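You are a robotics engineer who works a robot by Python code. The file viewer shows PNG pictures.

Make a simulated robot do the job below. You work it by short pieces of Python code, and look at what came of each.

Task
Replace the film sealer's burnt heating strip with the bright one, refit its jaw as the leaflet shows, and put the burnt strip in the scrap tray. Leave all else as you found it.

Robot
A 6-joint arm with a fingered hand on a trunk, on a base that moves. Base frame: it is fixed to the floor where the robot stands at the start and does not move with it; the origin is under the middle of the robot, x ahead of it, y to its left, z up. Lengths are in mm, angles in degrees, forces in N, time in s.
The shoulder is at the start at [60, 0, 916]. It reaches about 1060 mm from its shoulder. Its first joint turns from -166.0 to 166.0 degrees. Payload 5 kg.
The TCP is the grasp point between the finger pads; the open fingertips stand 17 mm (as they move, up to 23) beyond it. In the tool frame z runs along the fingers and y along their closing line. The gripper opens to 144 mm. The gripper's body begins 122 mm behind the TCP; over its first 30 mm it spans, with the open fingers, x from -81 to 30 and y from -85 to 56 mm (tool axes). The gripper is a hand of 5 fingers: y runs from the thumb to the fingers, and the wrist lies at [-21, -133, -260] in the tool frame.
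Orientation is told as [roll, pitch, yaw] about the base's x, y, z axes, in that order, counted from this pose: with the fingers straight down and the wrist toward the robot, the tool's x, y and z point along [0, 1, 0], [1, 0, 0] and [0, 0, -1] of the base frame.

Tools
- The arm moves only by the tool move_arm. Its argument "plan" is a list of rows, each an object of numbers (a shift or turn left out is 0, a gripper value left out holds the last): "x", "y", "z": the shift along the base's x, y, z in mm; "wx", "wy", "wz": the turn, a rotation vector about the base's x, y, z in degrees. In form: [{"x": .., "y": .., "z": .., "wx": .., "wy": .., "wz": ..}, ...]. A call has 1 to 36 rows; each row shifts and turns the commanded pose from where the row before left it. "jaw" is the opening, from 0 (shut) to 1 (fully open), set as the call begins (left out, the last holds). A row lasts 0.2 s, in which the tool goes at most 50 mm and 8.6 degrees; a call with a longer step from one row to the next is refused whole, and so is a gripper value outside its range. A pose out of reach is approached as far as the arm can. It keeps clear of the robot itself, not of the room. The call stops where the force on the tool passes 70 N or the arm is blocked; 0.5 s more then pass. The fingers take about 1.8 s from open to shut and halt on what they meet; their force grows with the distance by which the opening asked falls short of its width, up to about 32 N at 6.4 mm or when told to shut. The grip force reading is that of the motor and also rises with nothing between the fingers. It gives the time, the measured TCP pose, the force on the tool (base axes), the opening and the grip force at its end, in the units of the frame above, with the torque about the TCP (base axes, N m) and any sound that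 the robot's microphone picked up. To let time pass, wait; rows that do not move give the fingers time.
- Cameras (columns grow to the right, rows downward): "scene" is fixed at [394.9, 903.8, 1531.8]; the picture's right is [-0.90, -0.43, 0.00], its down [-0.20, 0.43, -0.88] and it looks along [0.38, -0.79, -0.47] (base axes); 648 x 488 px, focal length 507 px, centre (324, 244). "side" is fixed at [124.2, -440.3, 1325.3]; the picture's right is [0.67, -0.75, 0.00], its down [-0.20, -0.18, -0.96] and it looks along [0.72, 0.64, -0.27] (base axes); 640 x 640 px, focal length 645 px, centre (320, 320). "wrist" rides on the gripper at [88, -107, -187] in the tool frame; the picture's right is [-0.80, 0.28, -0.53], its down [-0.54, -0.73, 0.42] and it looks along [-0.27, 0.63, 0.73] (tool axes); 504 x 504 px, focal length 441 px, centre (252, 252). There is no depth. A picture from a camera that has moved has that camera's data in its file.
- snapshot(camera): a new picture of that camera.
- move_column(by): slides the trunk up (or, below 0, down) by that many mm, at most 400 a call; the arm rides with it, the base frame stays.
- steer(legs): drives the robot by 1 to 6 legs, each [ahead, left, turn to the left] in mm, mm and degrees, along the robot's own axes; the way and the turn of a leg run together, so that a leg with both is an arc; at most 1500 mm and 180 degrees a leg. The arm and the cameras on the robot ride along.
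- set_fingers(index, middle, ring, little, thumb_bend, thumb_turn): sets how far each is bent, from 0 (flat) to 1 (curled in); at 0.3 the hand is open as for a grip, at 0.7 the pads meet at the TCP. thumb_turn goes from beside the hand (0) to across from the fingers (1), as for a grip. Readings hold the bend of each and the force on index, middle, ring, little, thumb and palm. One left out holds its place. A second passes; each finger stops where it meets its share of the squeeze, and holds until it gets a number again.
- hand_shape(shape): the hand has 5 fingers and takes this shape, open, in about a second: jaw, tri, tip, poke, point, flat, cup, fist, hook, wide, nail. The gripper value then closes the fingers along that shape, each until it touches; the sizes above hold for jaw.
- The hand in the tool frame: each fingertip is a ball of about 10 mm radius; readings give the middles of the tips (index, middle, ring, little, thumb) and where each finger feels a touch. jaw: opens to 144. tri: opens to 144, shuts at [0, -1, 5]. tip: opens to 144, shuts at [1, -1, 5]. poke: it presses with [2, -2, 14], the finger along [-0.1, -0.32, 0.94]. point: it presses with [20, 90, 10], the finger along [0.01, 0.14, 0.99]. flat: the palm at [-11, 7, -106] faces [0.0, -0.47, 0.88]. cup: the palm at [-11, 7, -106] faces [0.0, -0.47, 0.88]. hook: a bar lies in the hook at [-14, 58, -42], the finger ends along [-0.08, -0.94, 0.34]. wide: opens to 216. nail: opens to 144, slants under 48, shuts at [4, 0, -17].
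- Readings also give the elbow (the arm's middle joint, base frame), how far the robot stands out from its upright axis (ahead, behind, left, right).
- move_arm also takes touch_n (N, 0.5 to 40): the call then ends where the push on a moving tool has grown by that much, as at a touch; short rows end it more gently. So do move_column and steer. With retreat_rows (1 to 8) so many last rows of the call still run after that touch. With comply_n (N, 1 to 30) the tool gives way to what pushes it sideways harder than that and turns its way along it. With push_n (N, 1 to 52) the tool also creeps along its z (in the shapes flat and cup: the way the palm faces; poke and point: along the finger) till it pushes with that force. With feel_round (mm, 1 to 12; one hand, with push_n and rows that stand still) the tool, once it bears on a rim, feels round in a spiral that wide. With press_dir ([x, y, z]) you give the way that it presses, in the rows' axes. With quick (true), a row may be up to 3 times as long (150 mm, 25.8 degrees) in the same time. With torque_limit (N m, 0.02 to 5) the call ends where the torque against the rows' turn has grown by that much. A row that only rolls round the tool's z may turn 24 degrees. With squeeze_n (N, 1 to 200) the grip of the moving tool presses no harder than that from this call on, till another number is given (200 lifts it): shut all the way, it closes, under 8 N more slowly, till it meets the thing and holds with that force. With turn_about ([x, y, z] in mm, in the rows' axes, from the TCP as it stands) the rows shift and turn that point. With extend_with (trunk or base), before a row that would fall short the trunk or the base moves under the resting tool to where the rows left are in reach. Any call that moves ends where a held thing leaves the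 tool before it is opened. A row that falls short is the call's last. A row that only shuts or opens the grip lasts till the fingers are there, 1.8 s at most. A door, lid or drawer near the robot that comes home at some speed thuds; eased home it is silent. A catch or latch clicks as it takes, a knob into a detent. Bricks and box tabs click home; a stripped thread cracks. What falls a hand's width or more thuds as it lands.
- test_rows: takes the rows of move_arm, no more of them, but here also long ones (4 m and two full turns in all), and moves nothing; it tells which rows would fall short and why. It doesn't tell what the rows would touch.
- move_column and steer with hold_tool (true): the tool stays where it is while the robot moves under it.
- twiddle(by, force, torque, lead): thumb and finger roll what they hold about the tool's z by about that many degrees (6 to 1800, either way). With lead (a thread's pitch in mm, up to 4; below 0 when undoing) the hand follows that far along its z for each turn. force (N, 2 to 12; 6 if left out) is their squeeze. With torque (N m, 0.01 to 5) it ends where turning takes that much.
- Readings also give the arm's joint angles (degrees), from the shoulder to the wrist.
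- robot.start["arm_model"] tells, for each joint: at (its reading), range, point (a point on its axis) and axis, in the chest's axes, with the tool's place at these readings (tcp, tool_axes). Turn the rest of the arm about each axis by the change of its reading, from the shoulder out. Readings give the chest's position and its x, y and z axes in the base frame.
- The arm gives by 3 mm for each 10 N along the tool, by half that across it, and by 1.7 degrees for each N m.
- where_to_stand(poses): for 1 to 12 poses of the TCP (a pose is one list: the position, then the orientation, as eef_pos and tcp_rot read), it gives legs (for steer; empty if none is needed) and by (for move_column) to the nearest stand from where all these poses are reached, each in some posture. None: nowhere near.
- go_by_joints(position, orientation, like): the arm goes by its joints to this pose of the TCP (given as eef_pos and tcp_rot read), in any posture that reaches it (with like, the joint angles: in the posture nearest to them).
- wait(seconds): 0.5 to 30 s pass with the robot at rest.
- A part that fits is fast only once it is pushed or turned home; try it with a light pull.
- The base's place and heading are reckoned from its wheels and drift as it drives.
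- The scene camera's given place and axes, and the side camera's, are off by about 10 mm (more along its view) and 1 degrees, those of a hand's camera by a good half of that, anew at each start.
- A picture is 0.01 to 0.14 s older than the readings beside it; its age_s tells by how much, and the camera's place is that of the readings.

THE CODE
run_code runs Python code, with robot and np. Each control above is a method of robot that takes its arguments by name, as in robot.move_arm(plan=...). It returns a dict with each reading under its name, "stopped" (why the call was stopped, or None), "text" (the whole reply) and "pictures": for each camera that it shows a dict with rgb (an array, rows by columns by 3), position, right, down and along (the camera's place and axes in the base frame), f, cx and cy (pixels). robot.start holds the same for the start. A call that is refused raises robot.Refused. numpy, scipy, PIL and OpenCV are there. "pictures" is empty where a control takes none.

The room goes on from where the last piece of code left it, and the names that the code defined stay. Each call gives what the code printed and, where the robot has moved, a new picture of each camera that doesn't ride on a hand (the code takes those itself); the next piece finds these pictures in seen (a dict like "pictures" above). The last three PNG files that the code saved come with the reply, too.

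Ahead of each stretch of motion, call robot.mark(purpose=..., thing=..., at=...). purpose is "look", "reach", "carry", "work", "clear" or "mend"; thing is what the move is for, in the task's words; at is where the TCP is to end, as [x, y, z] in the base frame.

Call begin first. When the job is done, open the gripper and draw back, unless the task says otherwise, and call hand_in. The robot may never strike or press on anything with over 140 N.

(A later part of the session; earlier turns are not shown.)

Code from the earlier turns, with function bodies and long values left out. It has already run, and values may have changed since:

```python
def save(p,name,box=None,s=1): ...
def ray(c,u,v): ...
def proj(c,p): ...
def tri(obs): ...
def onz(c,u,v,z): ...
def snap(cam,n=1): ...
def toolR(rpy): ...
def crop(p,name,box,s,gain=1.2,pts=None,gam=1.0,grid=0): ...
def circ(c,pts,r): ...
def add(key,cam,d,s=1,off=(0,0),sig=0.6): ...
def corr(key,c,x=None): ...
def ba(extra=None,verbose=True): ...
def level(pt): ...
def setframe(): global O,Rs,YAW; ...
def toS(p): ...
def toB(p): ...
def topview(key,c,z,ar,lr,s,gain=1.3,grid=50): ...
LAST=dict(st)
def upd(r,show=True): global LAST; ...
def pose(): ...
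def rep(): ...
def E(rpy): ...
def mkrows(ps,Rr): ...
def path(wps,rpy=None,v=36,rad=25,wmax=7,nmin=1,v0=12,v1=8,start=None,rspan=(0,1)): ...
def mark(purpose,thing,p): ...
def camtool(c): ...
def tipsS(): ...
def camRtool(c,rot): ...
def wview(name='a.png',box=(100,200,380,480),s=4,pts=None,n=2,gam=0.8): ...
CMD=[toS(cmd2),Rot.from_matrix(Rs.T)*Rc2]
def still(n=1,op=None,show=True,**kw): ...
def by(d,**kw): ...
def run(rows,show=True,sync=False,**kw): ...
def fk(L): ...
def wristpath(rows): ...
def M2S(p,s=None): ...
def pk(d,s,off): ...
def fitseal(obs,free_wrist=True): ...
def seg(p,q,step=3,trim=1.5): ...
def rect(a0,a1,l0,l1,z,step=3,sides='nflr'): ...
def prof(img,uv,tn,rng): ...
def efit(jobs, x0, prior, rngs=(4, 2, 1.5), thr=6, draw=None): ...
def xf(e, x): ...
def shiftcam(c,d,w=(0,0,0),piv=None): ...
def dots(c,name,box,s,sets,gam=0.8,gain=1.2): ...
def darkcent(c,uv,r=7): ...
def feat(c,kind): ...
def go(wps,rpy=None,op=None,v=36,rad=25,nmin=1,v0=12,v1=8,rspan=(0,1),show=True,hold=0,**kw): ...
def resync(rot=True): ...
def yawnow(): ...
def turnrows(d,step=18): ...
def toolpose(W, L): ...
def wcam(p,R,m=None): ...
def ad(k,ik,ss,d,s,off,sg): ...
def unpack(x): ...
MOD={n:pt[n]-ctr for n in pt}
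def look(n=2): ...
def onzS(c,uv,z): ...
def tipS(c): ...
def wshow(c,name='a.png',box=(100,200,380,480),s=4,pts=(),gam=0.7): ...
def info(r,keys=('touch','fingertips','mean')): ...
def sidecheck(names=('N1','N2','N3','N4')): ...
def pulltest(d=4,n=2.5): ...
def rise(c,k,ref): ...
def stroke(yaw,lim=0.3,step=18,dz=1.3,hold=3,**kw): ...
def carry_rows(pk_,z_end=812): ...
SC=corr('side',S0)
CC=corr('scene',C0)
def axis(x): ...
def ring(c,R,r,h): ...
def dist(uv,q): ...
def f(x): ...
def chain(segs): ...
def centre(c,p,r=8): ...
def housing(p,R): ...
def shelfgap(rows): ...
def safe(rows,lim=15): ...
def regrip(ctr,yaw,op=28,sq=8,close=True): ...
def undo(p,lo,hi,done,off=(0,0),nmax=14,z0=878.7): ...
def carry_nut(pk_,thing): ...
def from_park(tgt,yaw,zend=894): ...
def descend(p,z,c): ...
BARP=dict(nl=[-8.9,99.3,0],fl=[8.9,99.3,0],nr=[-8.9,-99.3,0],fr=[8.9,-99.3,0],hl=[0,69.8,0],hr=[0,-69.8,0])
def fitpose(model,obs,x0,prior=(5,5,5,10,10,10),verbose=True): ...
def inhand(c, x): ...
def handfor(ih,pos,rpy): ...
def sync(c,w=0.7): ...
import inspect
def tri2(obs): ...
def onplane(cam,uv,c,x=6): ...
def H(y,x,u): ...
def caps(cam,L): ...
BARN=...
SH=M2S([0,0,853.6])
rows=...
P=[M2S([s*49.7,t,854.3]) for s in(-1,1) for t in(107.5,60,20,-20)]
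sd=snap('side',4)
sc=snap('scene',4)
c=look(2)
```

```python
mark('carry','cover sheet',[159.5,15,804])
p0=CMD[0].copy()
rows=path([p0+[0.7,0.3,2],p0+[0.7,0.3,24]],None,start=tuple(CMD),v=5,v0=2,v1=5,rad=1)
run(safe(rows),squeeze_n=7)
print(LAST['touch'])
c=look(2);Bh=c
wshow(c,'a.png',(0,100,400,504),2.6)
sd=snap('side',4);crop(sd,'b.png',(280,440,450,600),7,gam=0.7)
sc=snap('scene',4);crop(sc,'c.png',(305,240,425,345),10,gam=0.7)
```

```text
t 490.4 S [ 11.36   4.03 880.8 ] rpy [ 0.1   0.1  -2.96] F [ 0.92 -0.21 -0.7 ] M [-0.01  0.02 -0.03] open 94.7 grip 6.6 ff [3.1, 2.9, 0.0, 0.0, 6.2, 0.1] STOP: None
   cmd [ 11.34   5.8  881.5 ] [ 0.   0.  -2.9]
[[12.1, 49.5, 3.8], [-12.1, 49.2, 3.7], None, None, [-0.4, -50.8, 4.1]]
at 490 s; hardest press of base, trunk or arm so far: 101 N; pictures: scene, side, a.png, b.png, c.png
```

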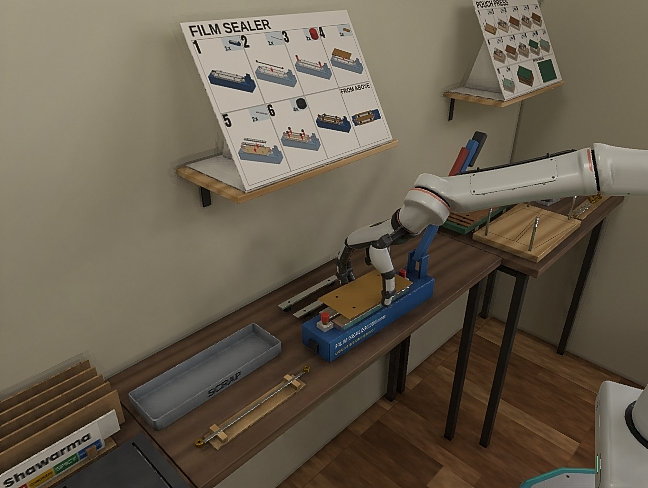

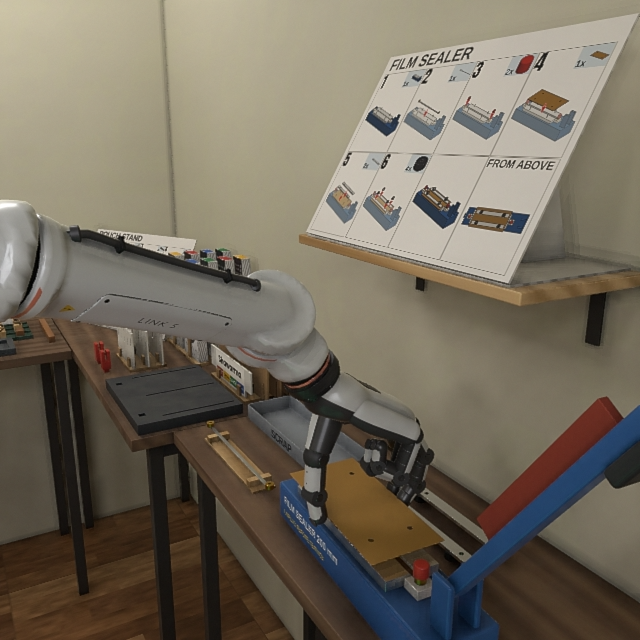

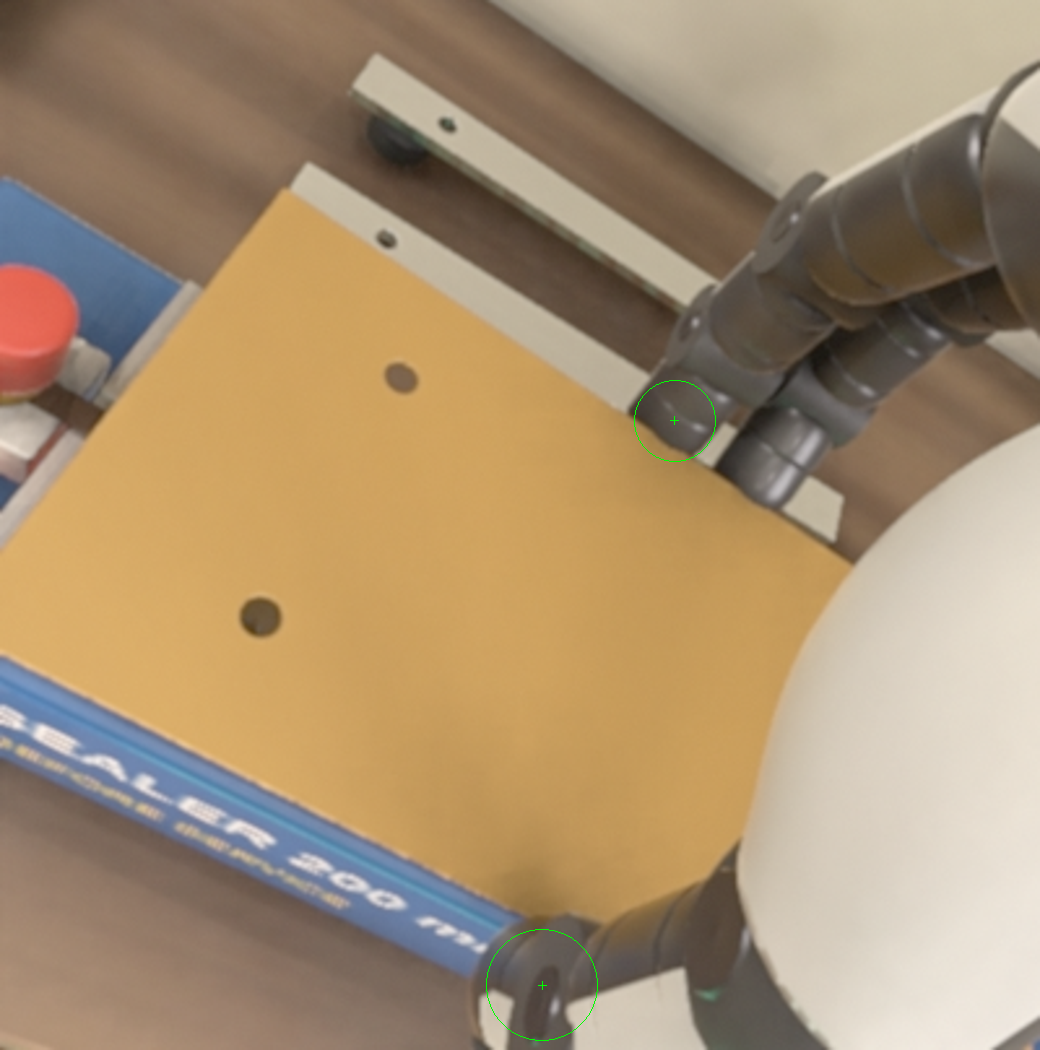

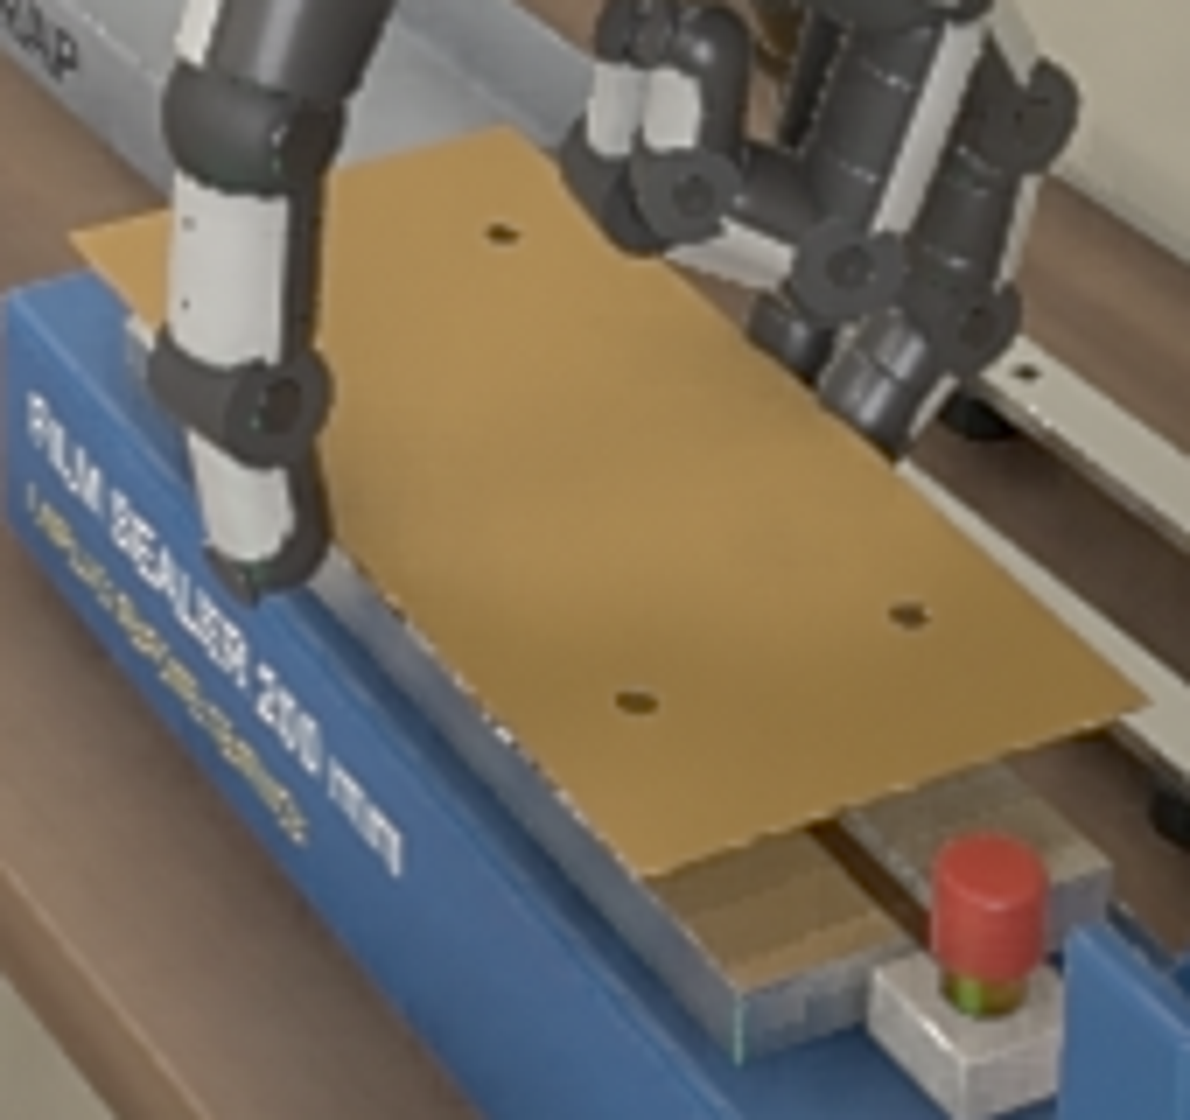

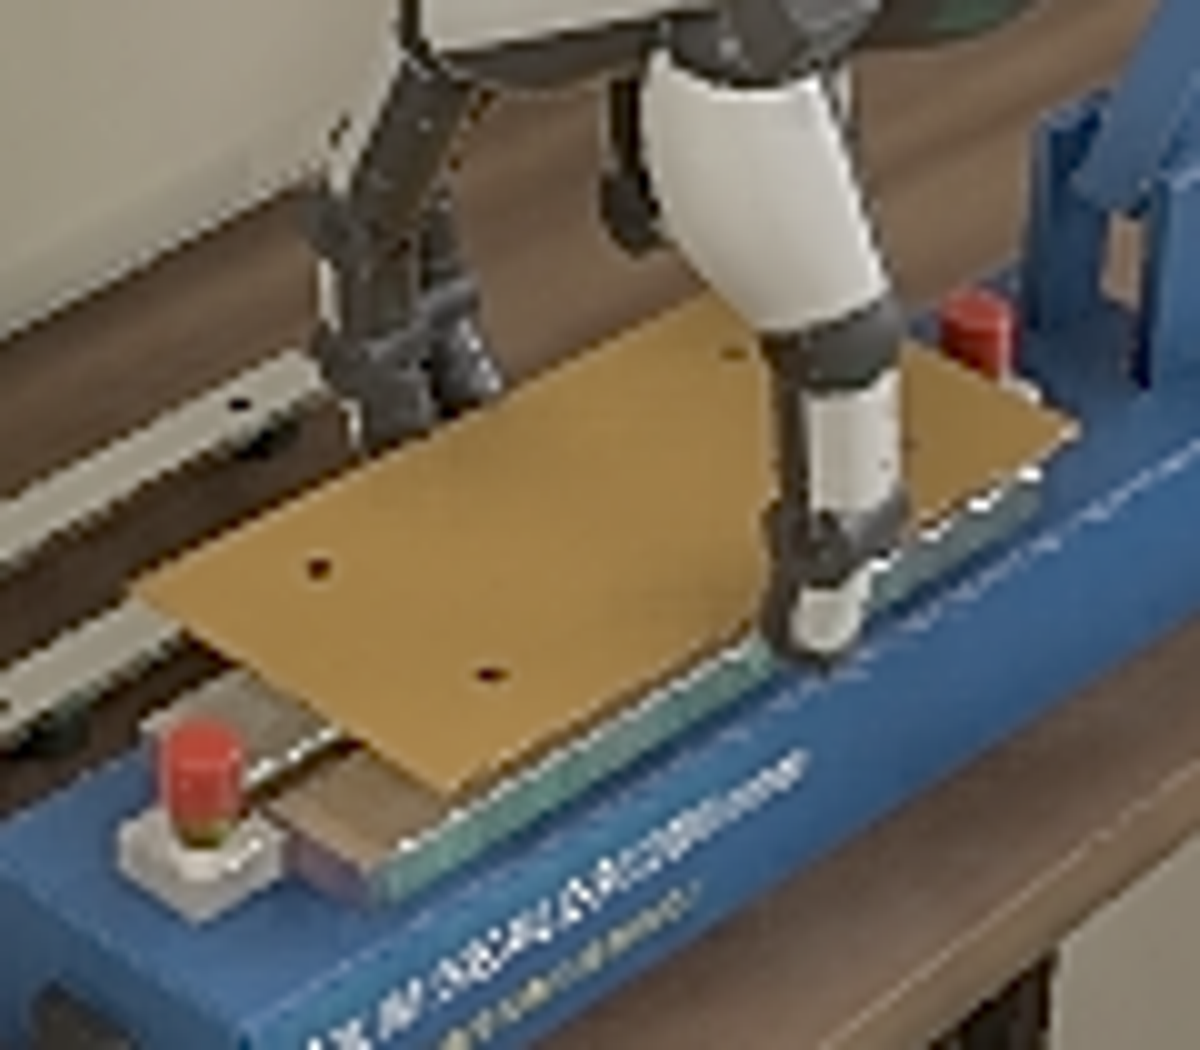

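```python
SHP={'fl':[49.9,107.7,0],'nl':[-49.9,107.7,0],'fr':[49.9,-107.7,0],'nr':[-49.9,-107.7,0],'h1':[-27,69.8,0],'h2':[27,69.8,0],'h3':[-27,-69.8,0],'h4':[27,-69.8,0]}
dw=pk(dict(h2=(401,378),h1=(261,617),fl=(283,189)),2.6,np.array([0,100]))
ds=pk(dict(h2=(320,569),h1=(490,675),h4=(735,353),fl=(127,587),nl=(447,793),nr=(1080,430)),10,np.array([305,240]))
dd=pk(dict(h2=(502,234),h4=(909,615),h3=(636,702),nl=(68,237),fl=(507,125),fr=(1155,706),nr=(645,878)),7,np.array([280,440]))
x=fitpose(SHP,[(c,dw),(CC,ds),(SC,dd)],[10,3.5,877,0,0,-3],prior=(10,10,3,3,3,10))
ih=inhand(c,x);print(c['tcp'],ih[0],ih[1].as_euler('xyz',degrees=True));IH_SH0=ih;DW_SH0=dw
sync(c)
p,rpy=handfor(ih,[159.5,14.5,800.6],[0,0,0]);print(p,rpy)
rows=chain([([[40,7,886],[132,p[1],884],[p[0],p[1],835],p+[0,0,6]],rpy,dict(v=26,v0=7,v1=5,rad=20,rspan=(0.2,0.8)))])
print(len(rows),shelfgap(rows).min())
run(safe(rows),squeeze_n=7)
rows=path([p+[0,0,-3]],None,start=tuple(CMD),v=1.2,v0=1.5,v1=1.2)
run(rows,touch_n=1.0,squeeze_n=7)
c=look(2);wshow(c,'a.png',(0,100,400,504),2.6);print(c['tcp'],LAST['touch'])
sc=snap('scene',4);crop(sc,'c.png',(265,230,405,345),8,gam=0.7)
```

```text
pose [  9.11   3.11 877.61   1.16  -0.02  -2.79] res [-0.2 -0.  -0.   0.1  0.1 -0.4 -0.   0.1  0.3  0.  -0.2  0.  -0.   0.3 -0.  -0.   0.5 -0.3  0.1  0.4  0.2  0.3  0.4  0.2 -0.3 -0.2  0.1  0.2  0.2 -0.3 -0.7
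 -0.1]
[ 10.92   4.48 880.61] [-1.73 -1.47 -3.  ] [ 1.04 -0.19  0.16]
[161.24  16.02 803.57] [-1.04  0.19 -0.16]
12 16.516973566457324
t 493.0 S [161.52  16.37 810.1 ] rpy [-1.1   0.1   0.24] F [ 0.54 -0.03 -0.4 ] M [ 0.02  0.02 -0.01] open 94.4 grip 6.5 ff [3.1, 2.8, 0.0, 0.1, 6.0, 0.0] STOP: None
   cmd [161.24  16.02 809.57] [-1.04  0.19 -0.16]
t 495.2 S [161.75  14.76 803.  ] rpy [-1.1   0.1   0.14] F [-0.41 -0.35 -0.7 ] M [0.01 0.01 0.03] open 97.8 grip 6.8 ff [2.6, 3.0, 0.0, 0.0, 6.0, 0.0] STOP: stopped in row 8: the force on the tool changed by as much as was asked; the commanded pose now lies on the row's line, as far along as the tool got
   cmd [161.24  16.02 803.  ] [-1.04  0.19 -0.16]
[161.2   15.09 803.29] [[12.6, 49.1, 2.7], [-12.3, 49.2, 3.8], None, None, [0.2, -51.1, 5.2]]
at 495 s; hardest press of base, trunk or arm so far: 101 N; pictures: scene, side, a.png, c.png
```

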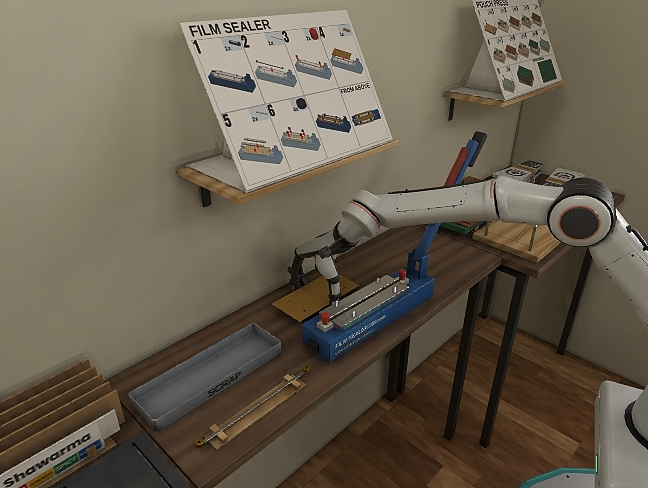

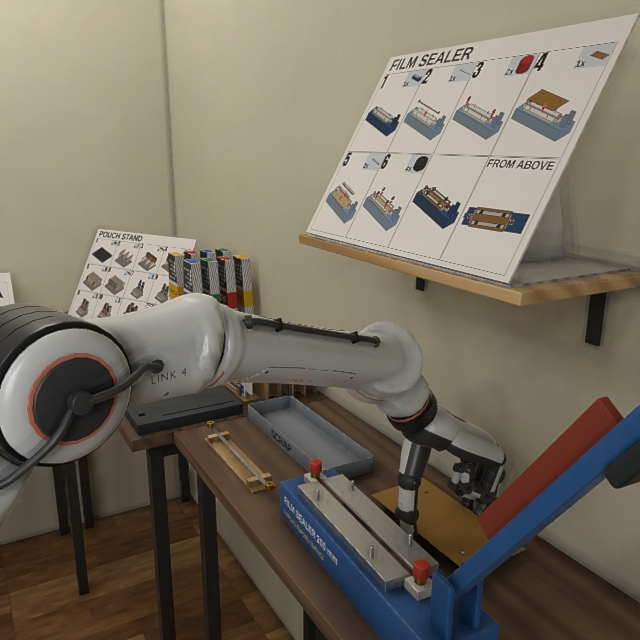

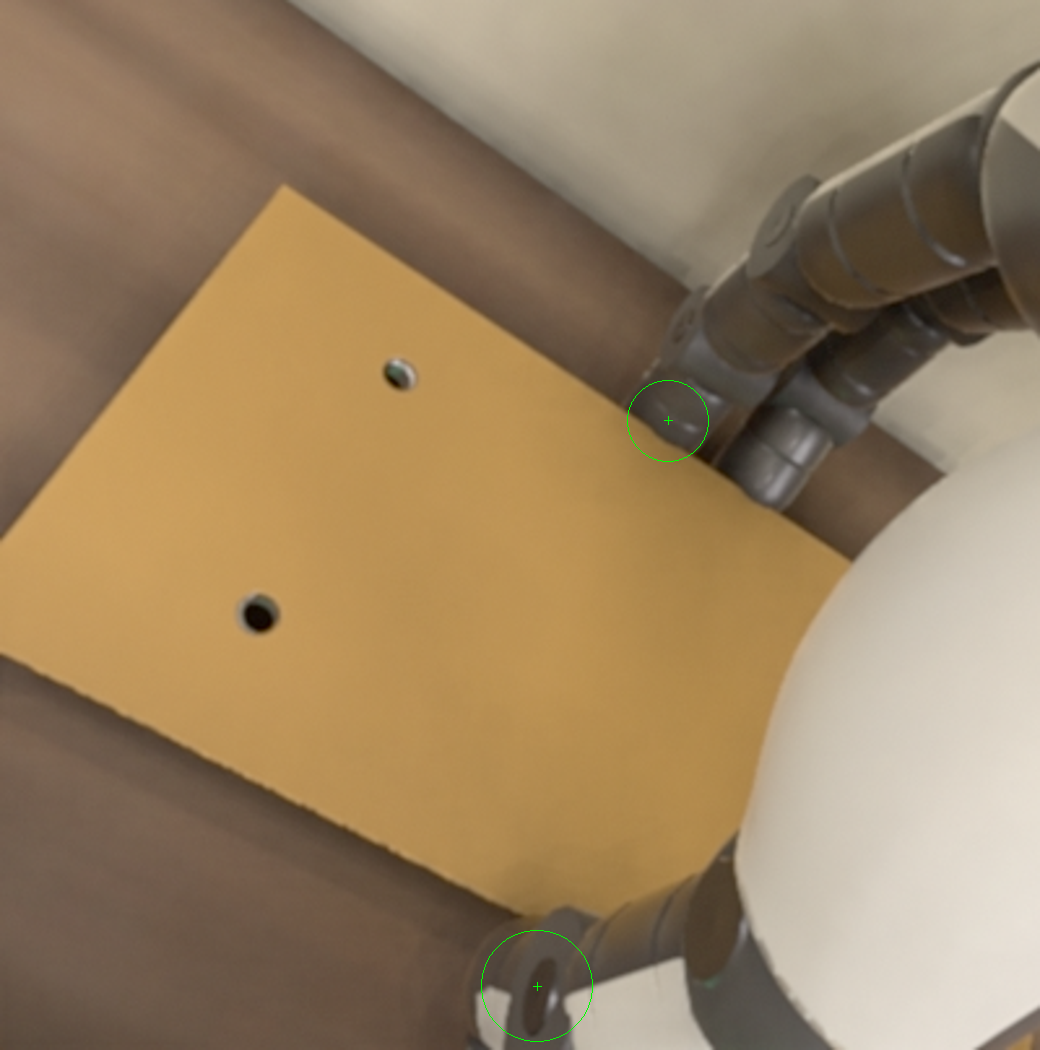

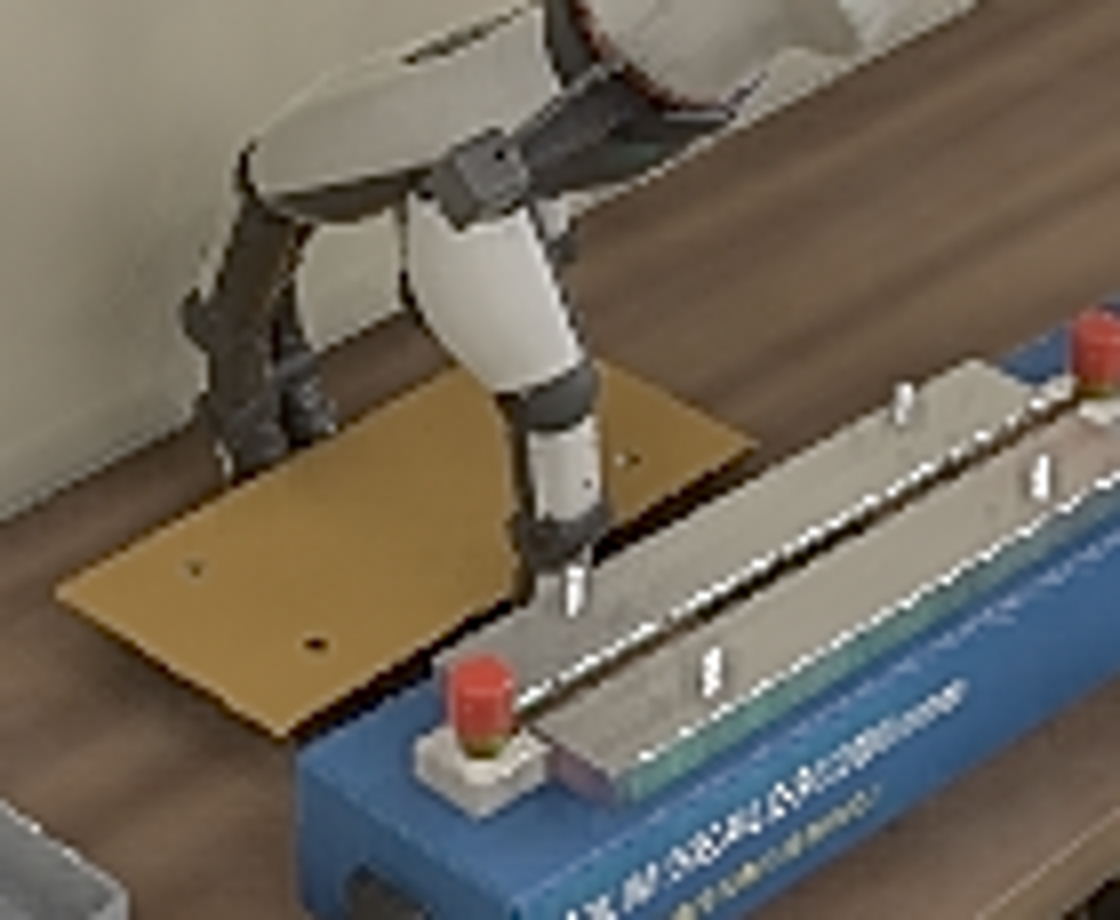

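```python
SHEETPARK=(c['tcp'].copy(),CMD[1].as_euler('xyz',degrees=True),CMD[0].copy())
mark('clear','cover sheet',[161,16,828])
rows=[dict(x=0)]+path([[161,16,828]],None,start=tuple(CMD),v=12,v0=5,v1=12)
run(safe(rows),jaw=112/144)
RL=M2S(MOD['RL']);RR=M2S(MOD['RR']);print(RL,RR)
mark('reach','left red cap',[RL[0],RL[1],874.5])
rows=chain([([[150,22,850],[126,40,892],[RL[0]+20,RL[1]-8,908],[RL[0],RL[1],903]],[0,0,-3],dict(v=34,v0=14,v1=7,rad=22,rspan=(0.1,0.9)))])+[dict(x=0)]
print(len(rows),shelfgap(rows).min())
run(safe(rows),jaw=36/144)
c=look(3);wshow(c,'a.png',(60,180,400,504),3.2,pts=[RL]);print(c['tcp'],LAST['fingertips'])
sd=snap('side',6);crop(sd,'b.png',(270,430,460,620),6,gam=0.7)
sc=snap('scene',6);crop(sc,'c.png',(265,240,435,360),7,gam=0.7)
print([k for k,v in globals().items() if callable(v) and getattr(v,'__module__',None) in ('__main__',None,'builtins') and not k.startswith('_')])
```

```text
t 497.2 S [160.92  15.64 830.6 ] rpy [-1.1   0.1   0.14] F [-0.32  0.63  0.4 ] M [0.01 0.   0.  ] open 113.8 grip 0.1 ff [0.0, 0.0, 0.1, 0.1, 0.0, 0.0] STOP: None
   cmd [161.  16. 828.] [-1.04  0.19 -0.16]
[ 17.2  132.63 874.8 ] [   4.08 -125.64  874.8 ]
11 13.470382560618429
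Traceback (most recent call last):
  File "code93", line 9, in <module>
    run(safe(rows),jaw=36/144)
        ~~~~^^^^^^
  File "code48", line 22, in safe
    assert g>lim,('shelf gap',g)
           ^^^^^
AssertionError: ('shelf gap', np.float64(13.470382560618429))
at 497 s; hardest press of base, trunk or arm so far: 101 N; pictures: scene, side
```

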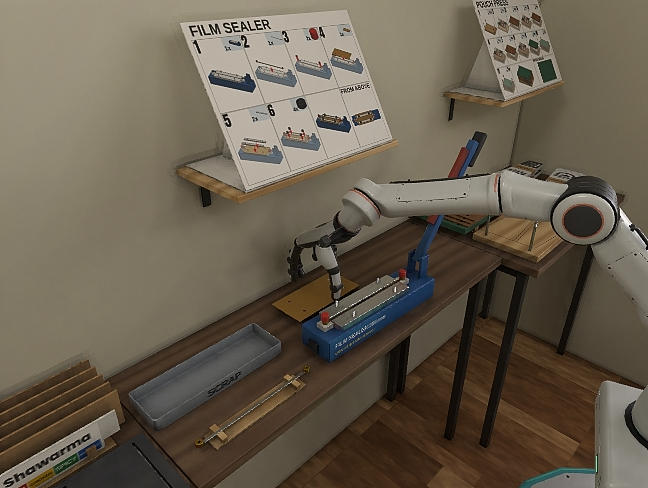

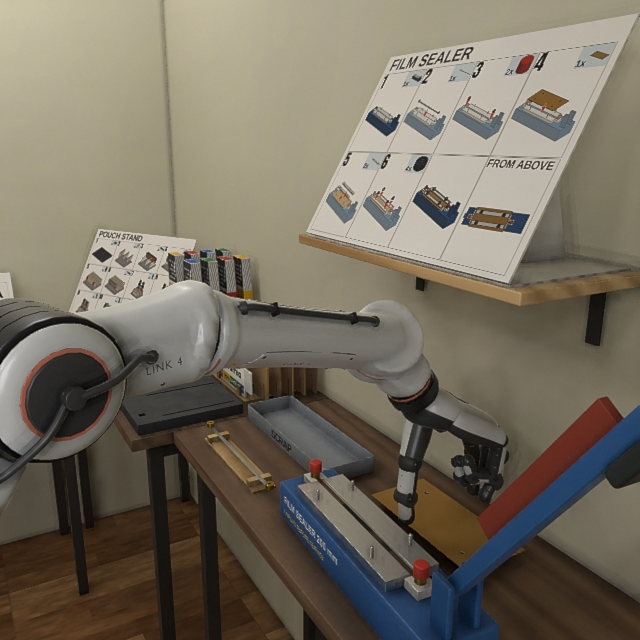

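```python
sd=snap('side',10);SD_BARE=dict(SC,rgb=sd['rgb']);sc=snap('scene',10);SC_BARE=dict(CC,rgb=sc['rgb'])
rows=chain([([[142,22,853],[120,38,888],[RL[0]+25,RL[1]-12,906],[RL[0],RL[1],903]],[0,0,-3],dict(v=34,v0=12,v1=7,rad=22,rspan=(0.1,0.9)))])+[dict(x=0)]
print(len(rows),shelfgap(rows).min())
run(safe(rows),jaw=36/144)
c=look(3);wshow(c,'a.png',(60,180,400,504),3.2,pts=[RL]);print(c['tcp'],LAST['fingertips'])
crop(SD_BARE,'b.png',(285,445,445,615),7,gam=0.7)
crop(SC_BARE,'c.png',(300,255,435,350),9,gam=0.7)
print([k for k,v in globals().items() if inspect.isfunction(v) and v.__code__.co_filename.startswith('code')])
```

```text
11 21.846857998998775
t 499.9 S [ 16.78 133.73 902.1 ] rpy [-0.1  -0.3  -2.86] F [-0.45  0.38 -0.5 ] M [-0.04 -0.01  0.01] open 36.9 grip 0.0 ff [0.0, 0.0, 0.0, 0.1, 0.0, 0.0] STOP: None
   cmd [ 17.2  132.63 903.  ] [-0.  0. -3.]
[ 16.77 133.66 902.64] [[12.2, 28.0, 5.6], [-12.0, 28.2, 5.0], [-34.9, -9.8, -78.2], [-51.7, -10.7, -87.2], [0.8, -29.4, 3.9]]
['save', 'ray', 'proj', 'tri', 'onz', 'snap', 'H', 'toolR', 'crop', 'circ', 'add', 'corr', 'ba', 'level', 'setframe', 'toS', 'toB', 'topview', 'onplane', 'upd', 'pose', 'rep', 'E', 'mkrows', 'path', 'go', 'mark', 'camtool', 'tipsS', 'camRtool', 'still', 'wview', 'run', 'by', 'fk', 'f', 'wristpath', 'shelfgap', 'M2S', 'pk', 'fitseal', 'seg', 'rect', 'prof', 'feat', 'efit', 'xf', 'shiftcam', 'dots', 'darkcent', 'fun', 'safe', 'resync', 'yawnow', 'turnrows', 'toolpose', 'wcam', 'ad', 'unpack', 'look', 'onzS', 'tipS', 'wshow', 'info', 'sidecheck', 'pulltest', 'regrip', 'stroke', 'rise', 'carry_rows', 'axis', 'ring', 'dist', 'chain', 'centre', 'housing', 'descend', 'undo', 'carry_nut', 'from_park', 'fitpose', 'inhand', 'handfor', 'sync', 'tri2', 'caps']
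at 500 s; hardest press of base, trunk or arm so far: 101 N; pictures: scene, side, a.png, b.png, c.png
```

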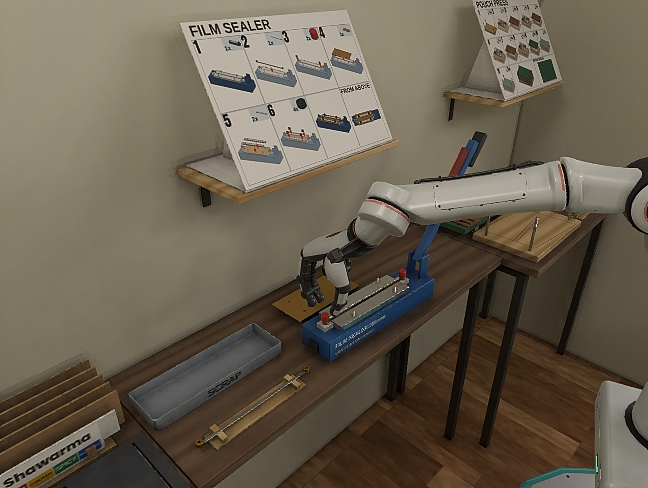

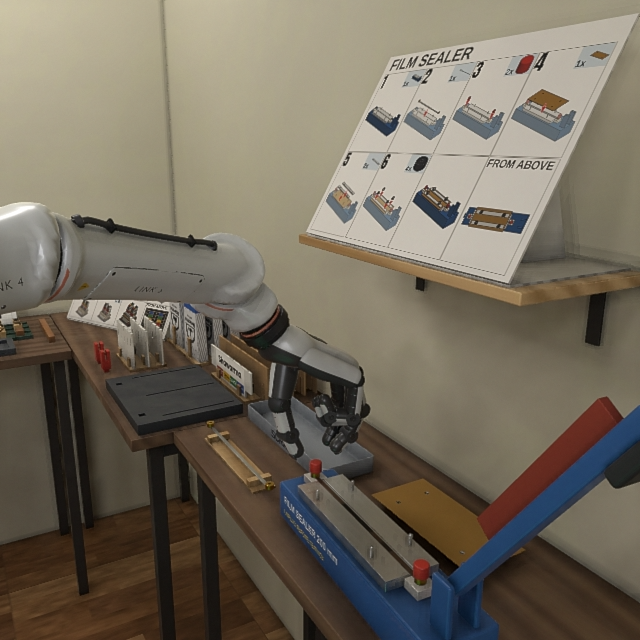

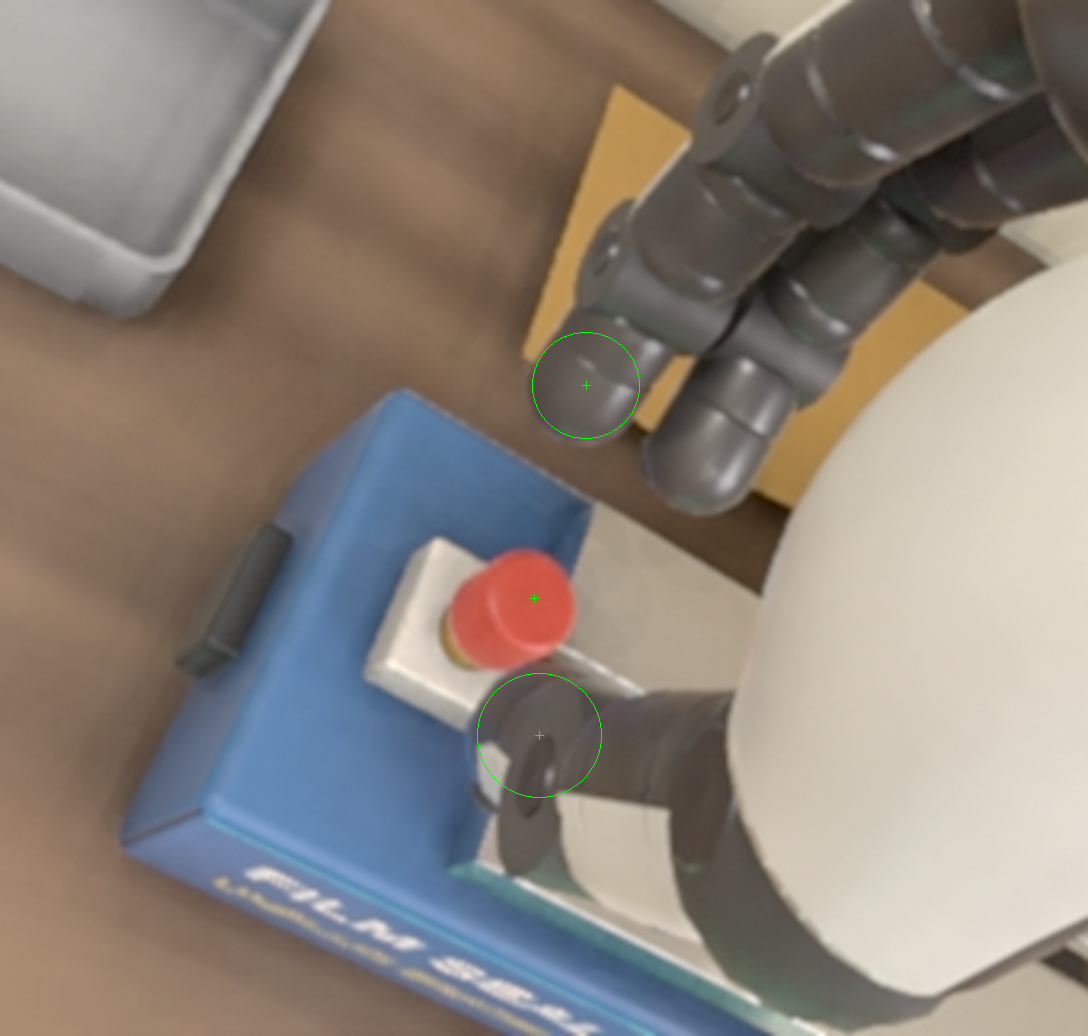

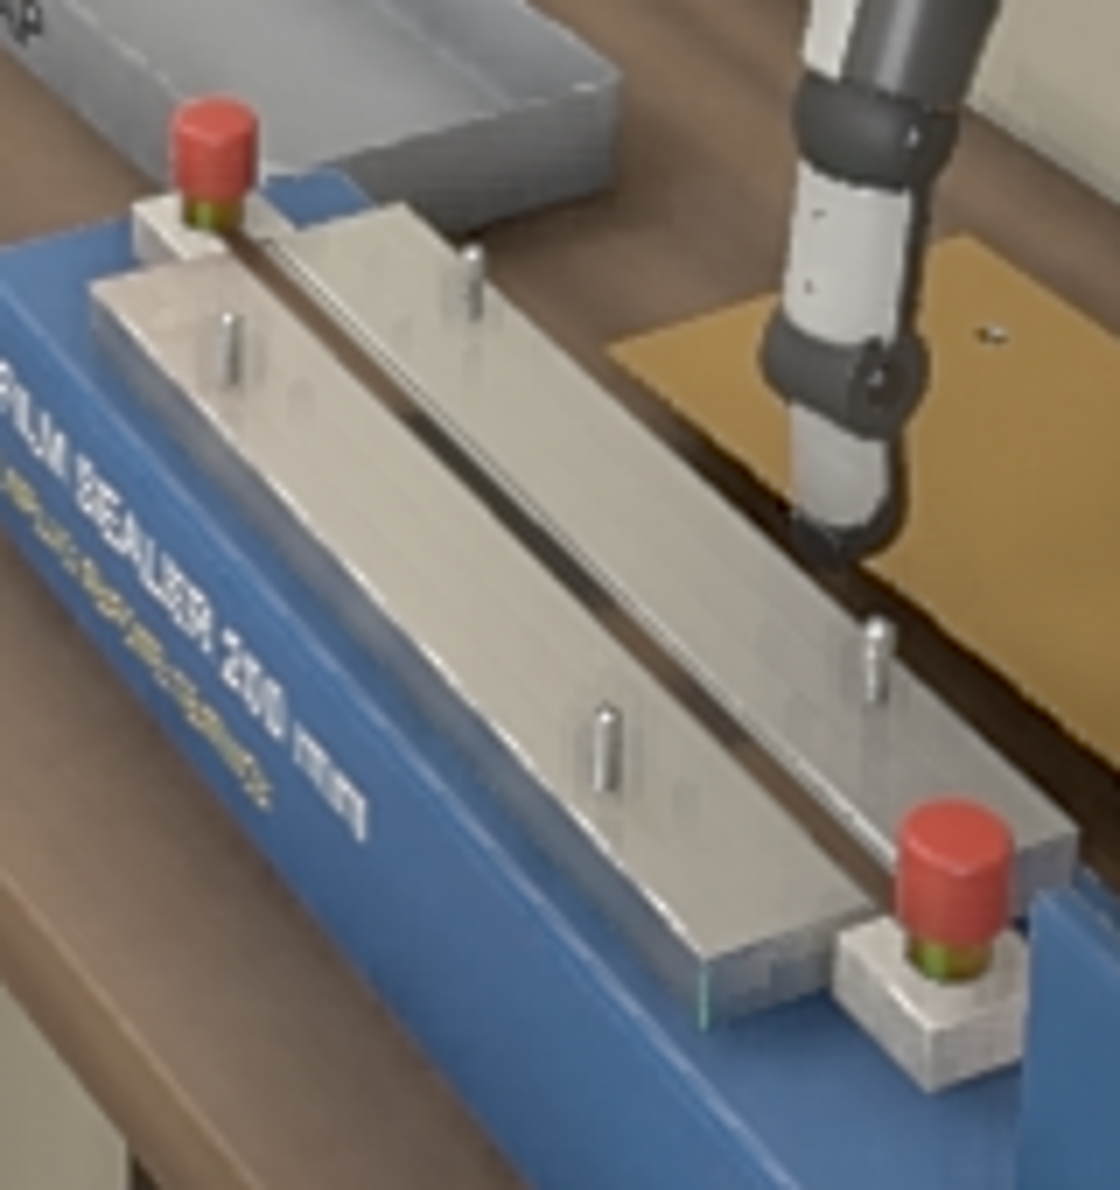

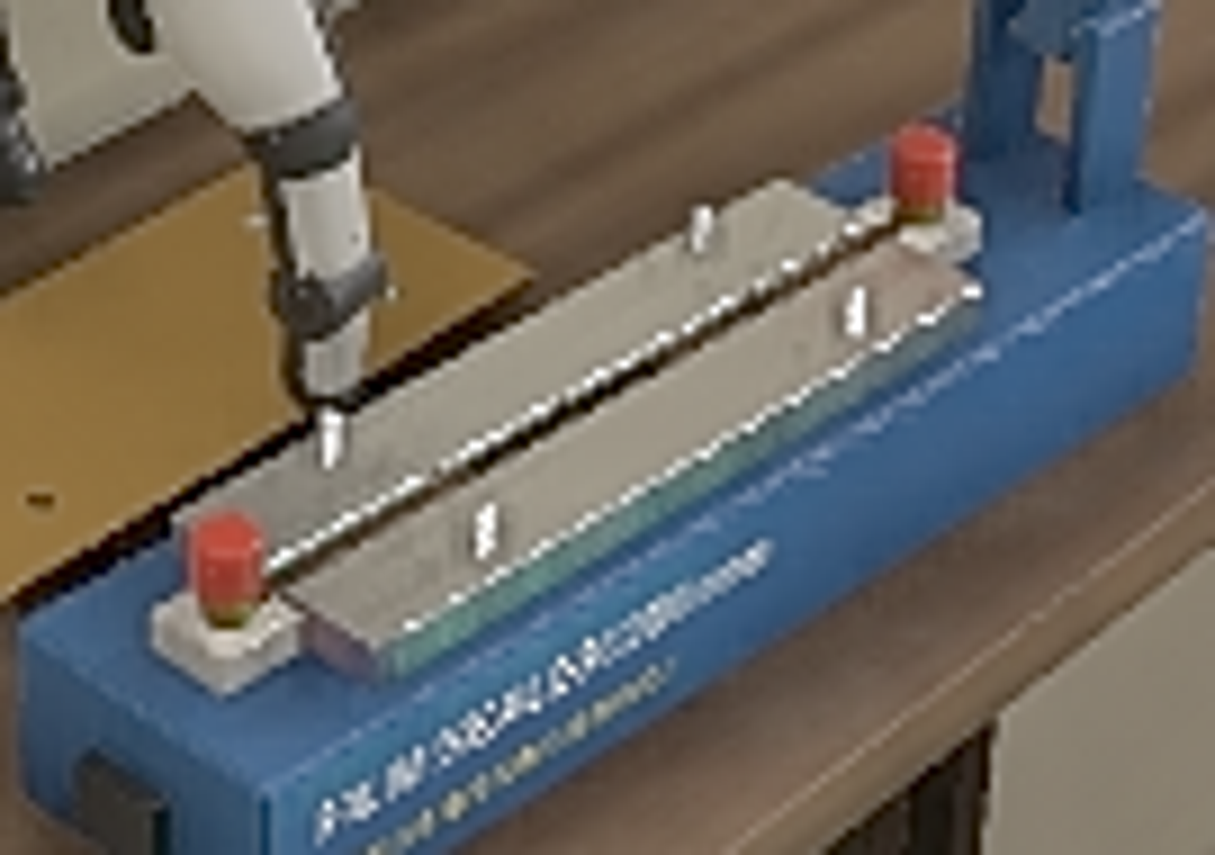

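```python
def ringpts(cam,p,r,n=16): return [proj(cam,toB(np.array(p)+r*np.array([np.cos(t),np.sin(t),0]))) for t in np.linspace(0,2*np.pi,n,endpoint=False)]
q=onzS(c,np.array((528,602))/3.2+[60,180],874.8);print('cap top',q)
# block corners
for n,(a,b,d) in dict(nl=((366,676),(133,205),(222,660)),fl=((437,538),None,(152,612))).items():
    obs=[(c,np.array(a)/3.2+[60,180]),(CC,np.array(d)/9+[300,255])]+([(SC,np.array(b)/7+[285,445])] if b else [])
    print(n,tri2(obs))
def ov(cam,p):
    return ringpts(cam,[p[0],p[1],874.8],8.7)+ringpts(cam,[p[0],p[1],858.8],8.7)+ringpts(cam,[p[0],p[1],850.8],6.3)
crop(c,'a.png',(160,330,270,430),9,pts=ov(c,q),gam=0.7)
crop(SD_BARE,'b.png',(390,545,450,610),16,pts=ov(SC,RR),gam=0.7)
```

```text
cap top [ 16.1  133.67 874.8 ]
nl (array([  2.28, 148.22, 850.36]), np.float64(2.3934321918733303))
fl (array([ 29.7 , 145.41, 852.2 ]), np.float64(0.009394299576797494))
at 500 s; hardest press of base, trunk or arm so far: 101 N; pictures: a.png, b.png
```

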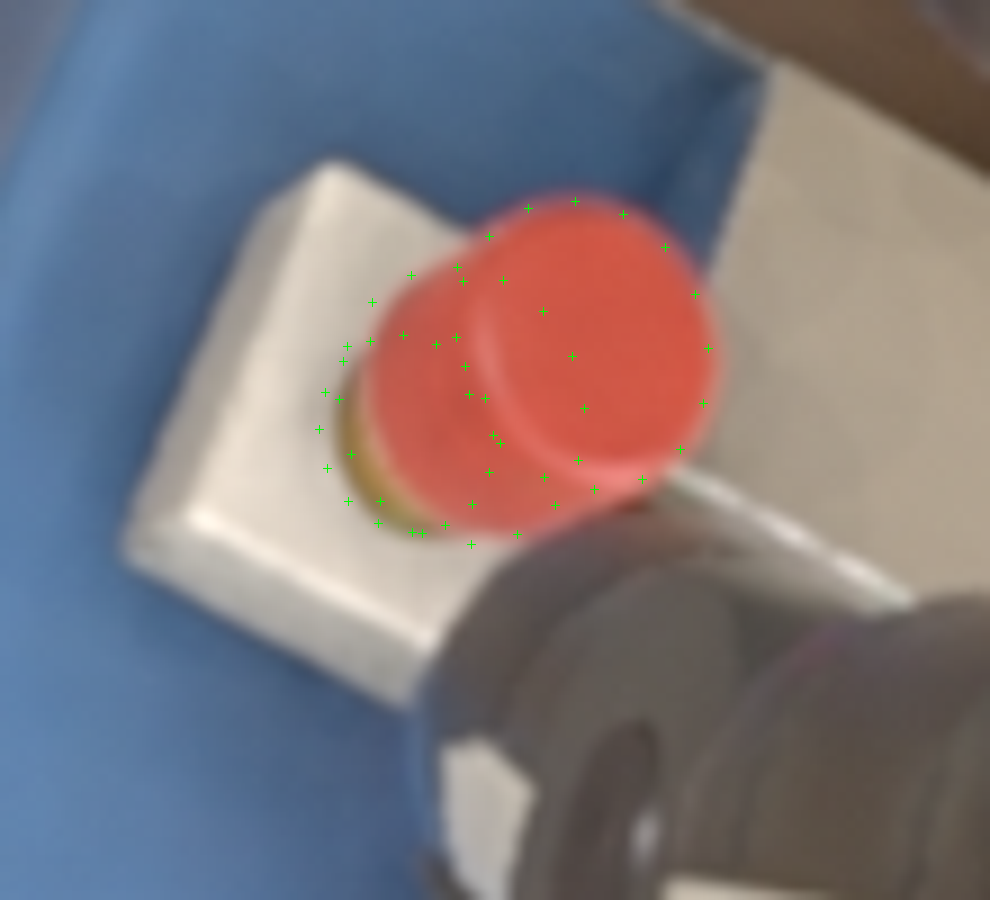

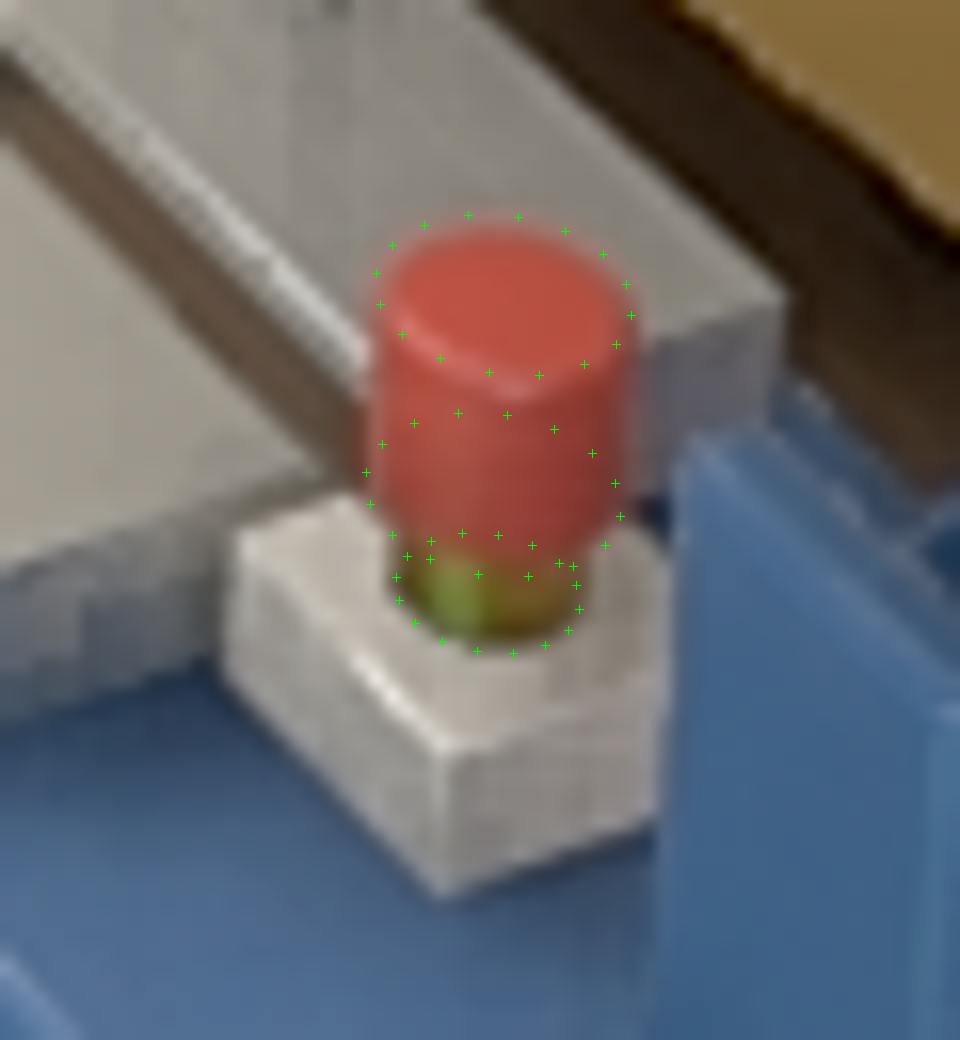

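```python
sync(c)
CAPL=np.array([16.2,133.4,874.0])
go([[CAPL[0]-1.3,CAPL[1],876]],[0,0,-3],op=28,v=9,v0=6,v1=3)
still(1,op=0,squeeze_n=14)
print(LAST['touch'],LAST['fingertips'])
c=look(2);wshow(c,'a.png',(160,250,340,430),5,pts=[CAPL]);print(c['tcp'])
```

```text
t 501.2 S [ 16.75 133.19 878.8 ] rpy [ 0.1   0.1  -2.76] F [-0.16  0.79 -0.8 ] M [ 0.03  0.01 -0.02] open 28.3 grip 0.1 ff [0.0, 0.0, 0.1, 0.0, 0.1, 0.0] STOP: None
   cmd [ 14.9 133.4 876. ] [ 0.  0. -3.]
t 502.5 S [ 16.5  133.32 878.7 ] rpy [ 0.1   0.2  -2.76] F [-1.26 -0.33 -0.2 ] M [ 0.01 -0.03  0.02] open 9.4 grip 9.2 ff [1.9, 3.0, 0.0, 0.0, 6.6, 0.0] STOP: None
   cmd [ 14.9 133.4 876. ] [ 0.  0. -3.]
[[5.1, 9.3, 6.0], [-6.1, 10.1, 6.4], None, None, [-1.0, -6.2, 4.3]] [[12.0, 13.1, 5.7], [-12.1, 16.1, 4.4], [-35.4, -9.6, -79.6], [-52.3, -11.5, -88.4], [-0.1, -14.9, 4.3]]
[ 15.18 133.69 878.53]
at 503 s; hardest press of base, trunk or arm so far: 101 N; pictures: scene, side, a.png
```

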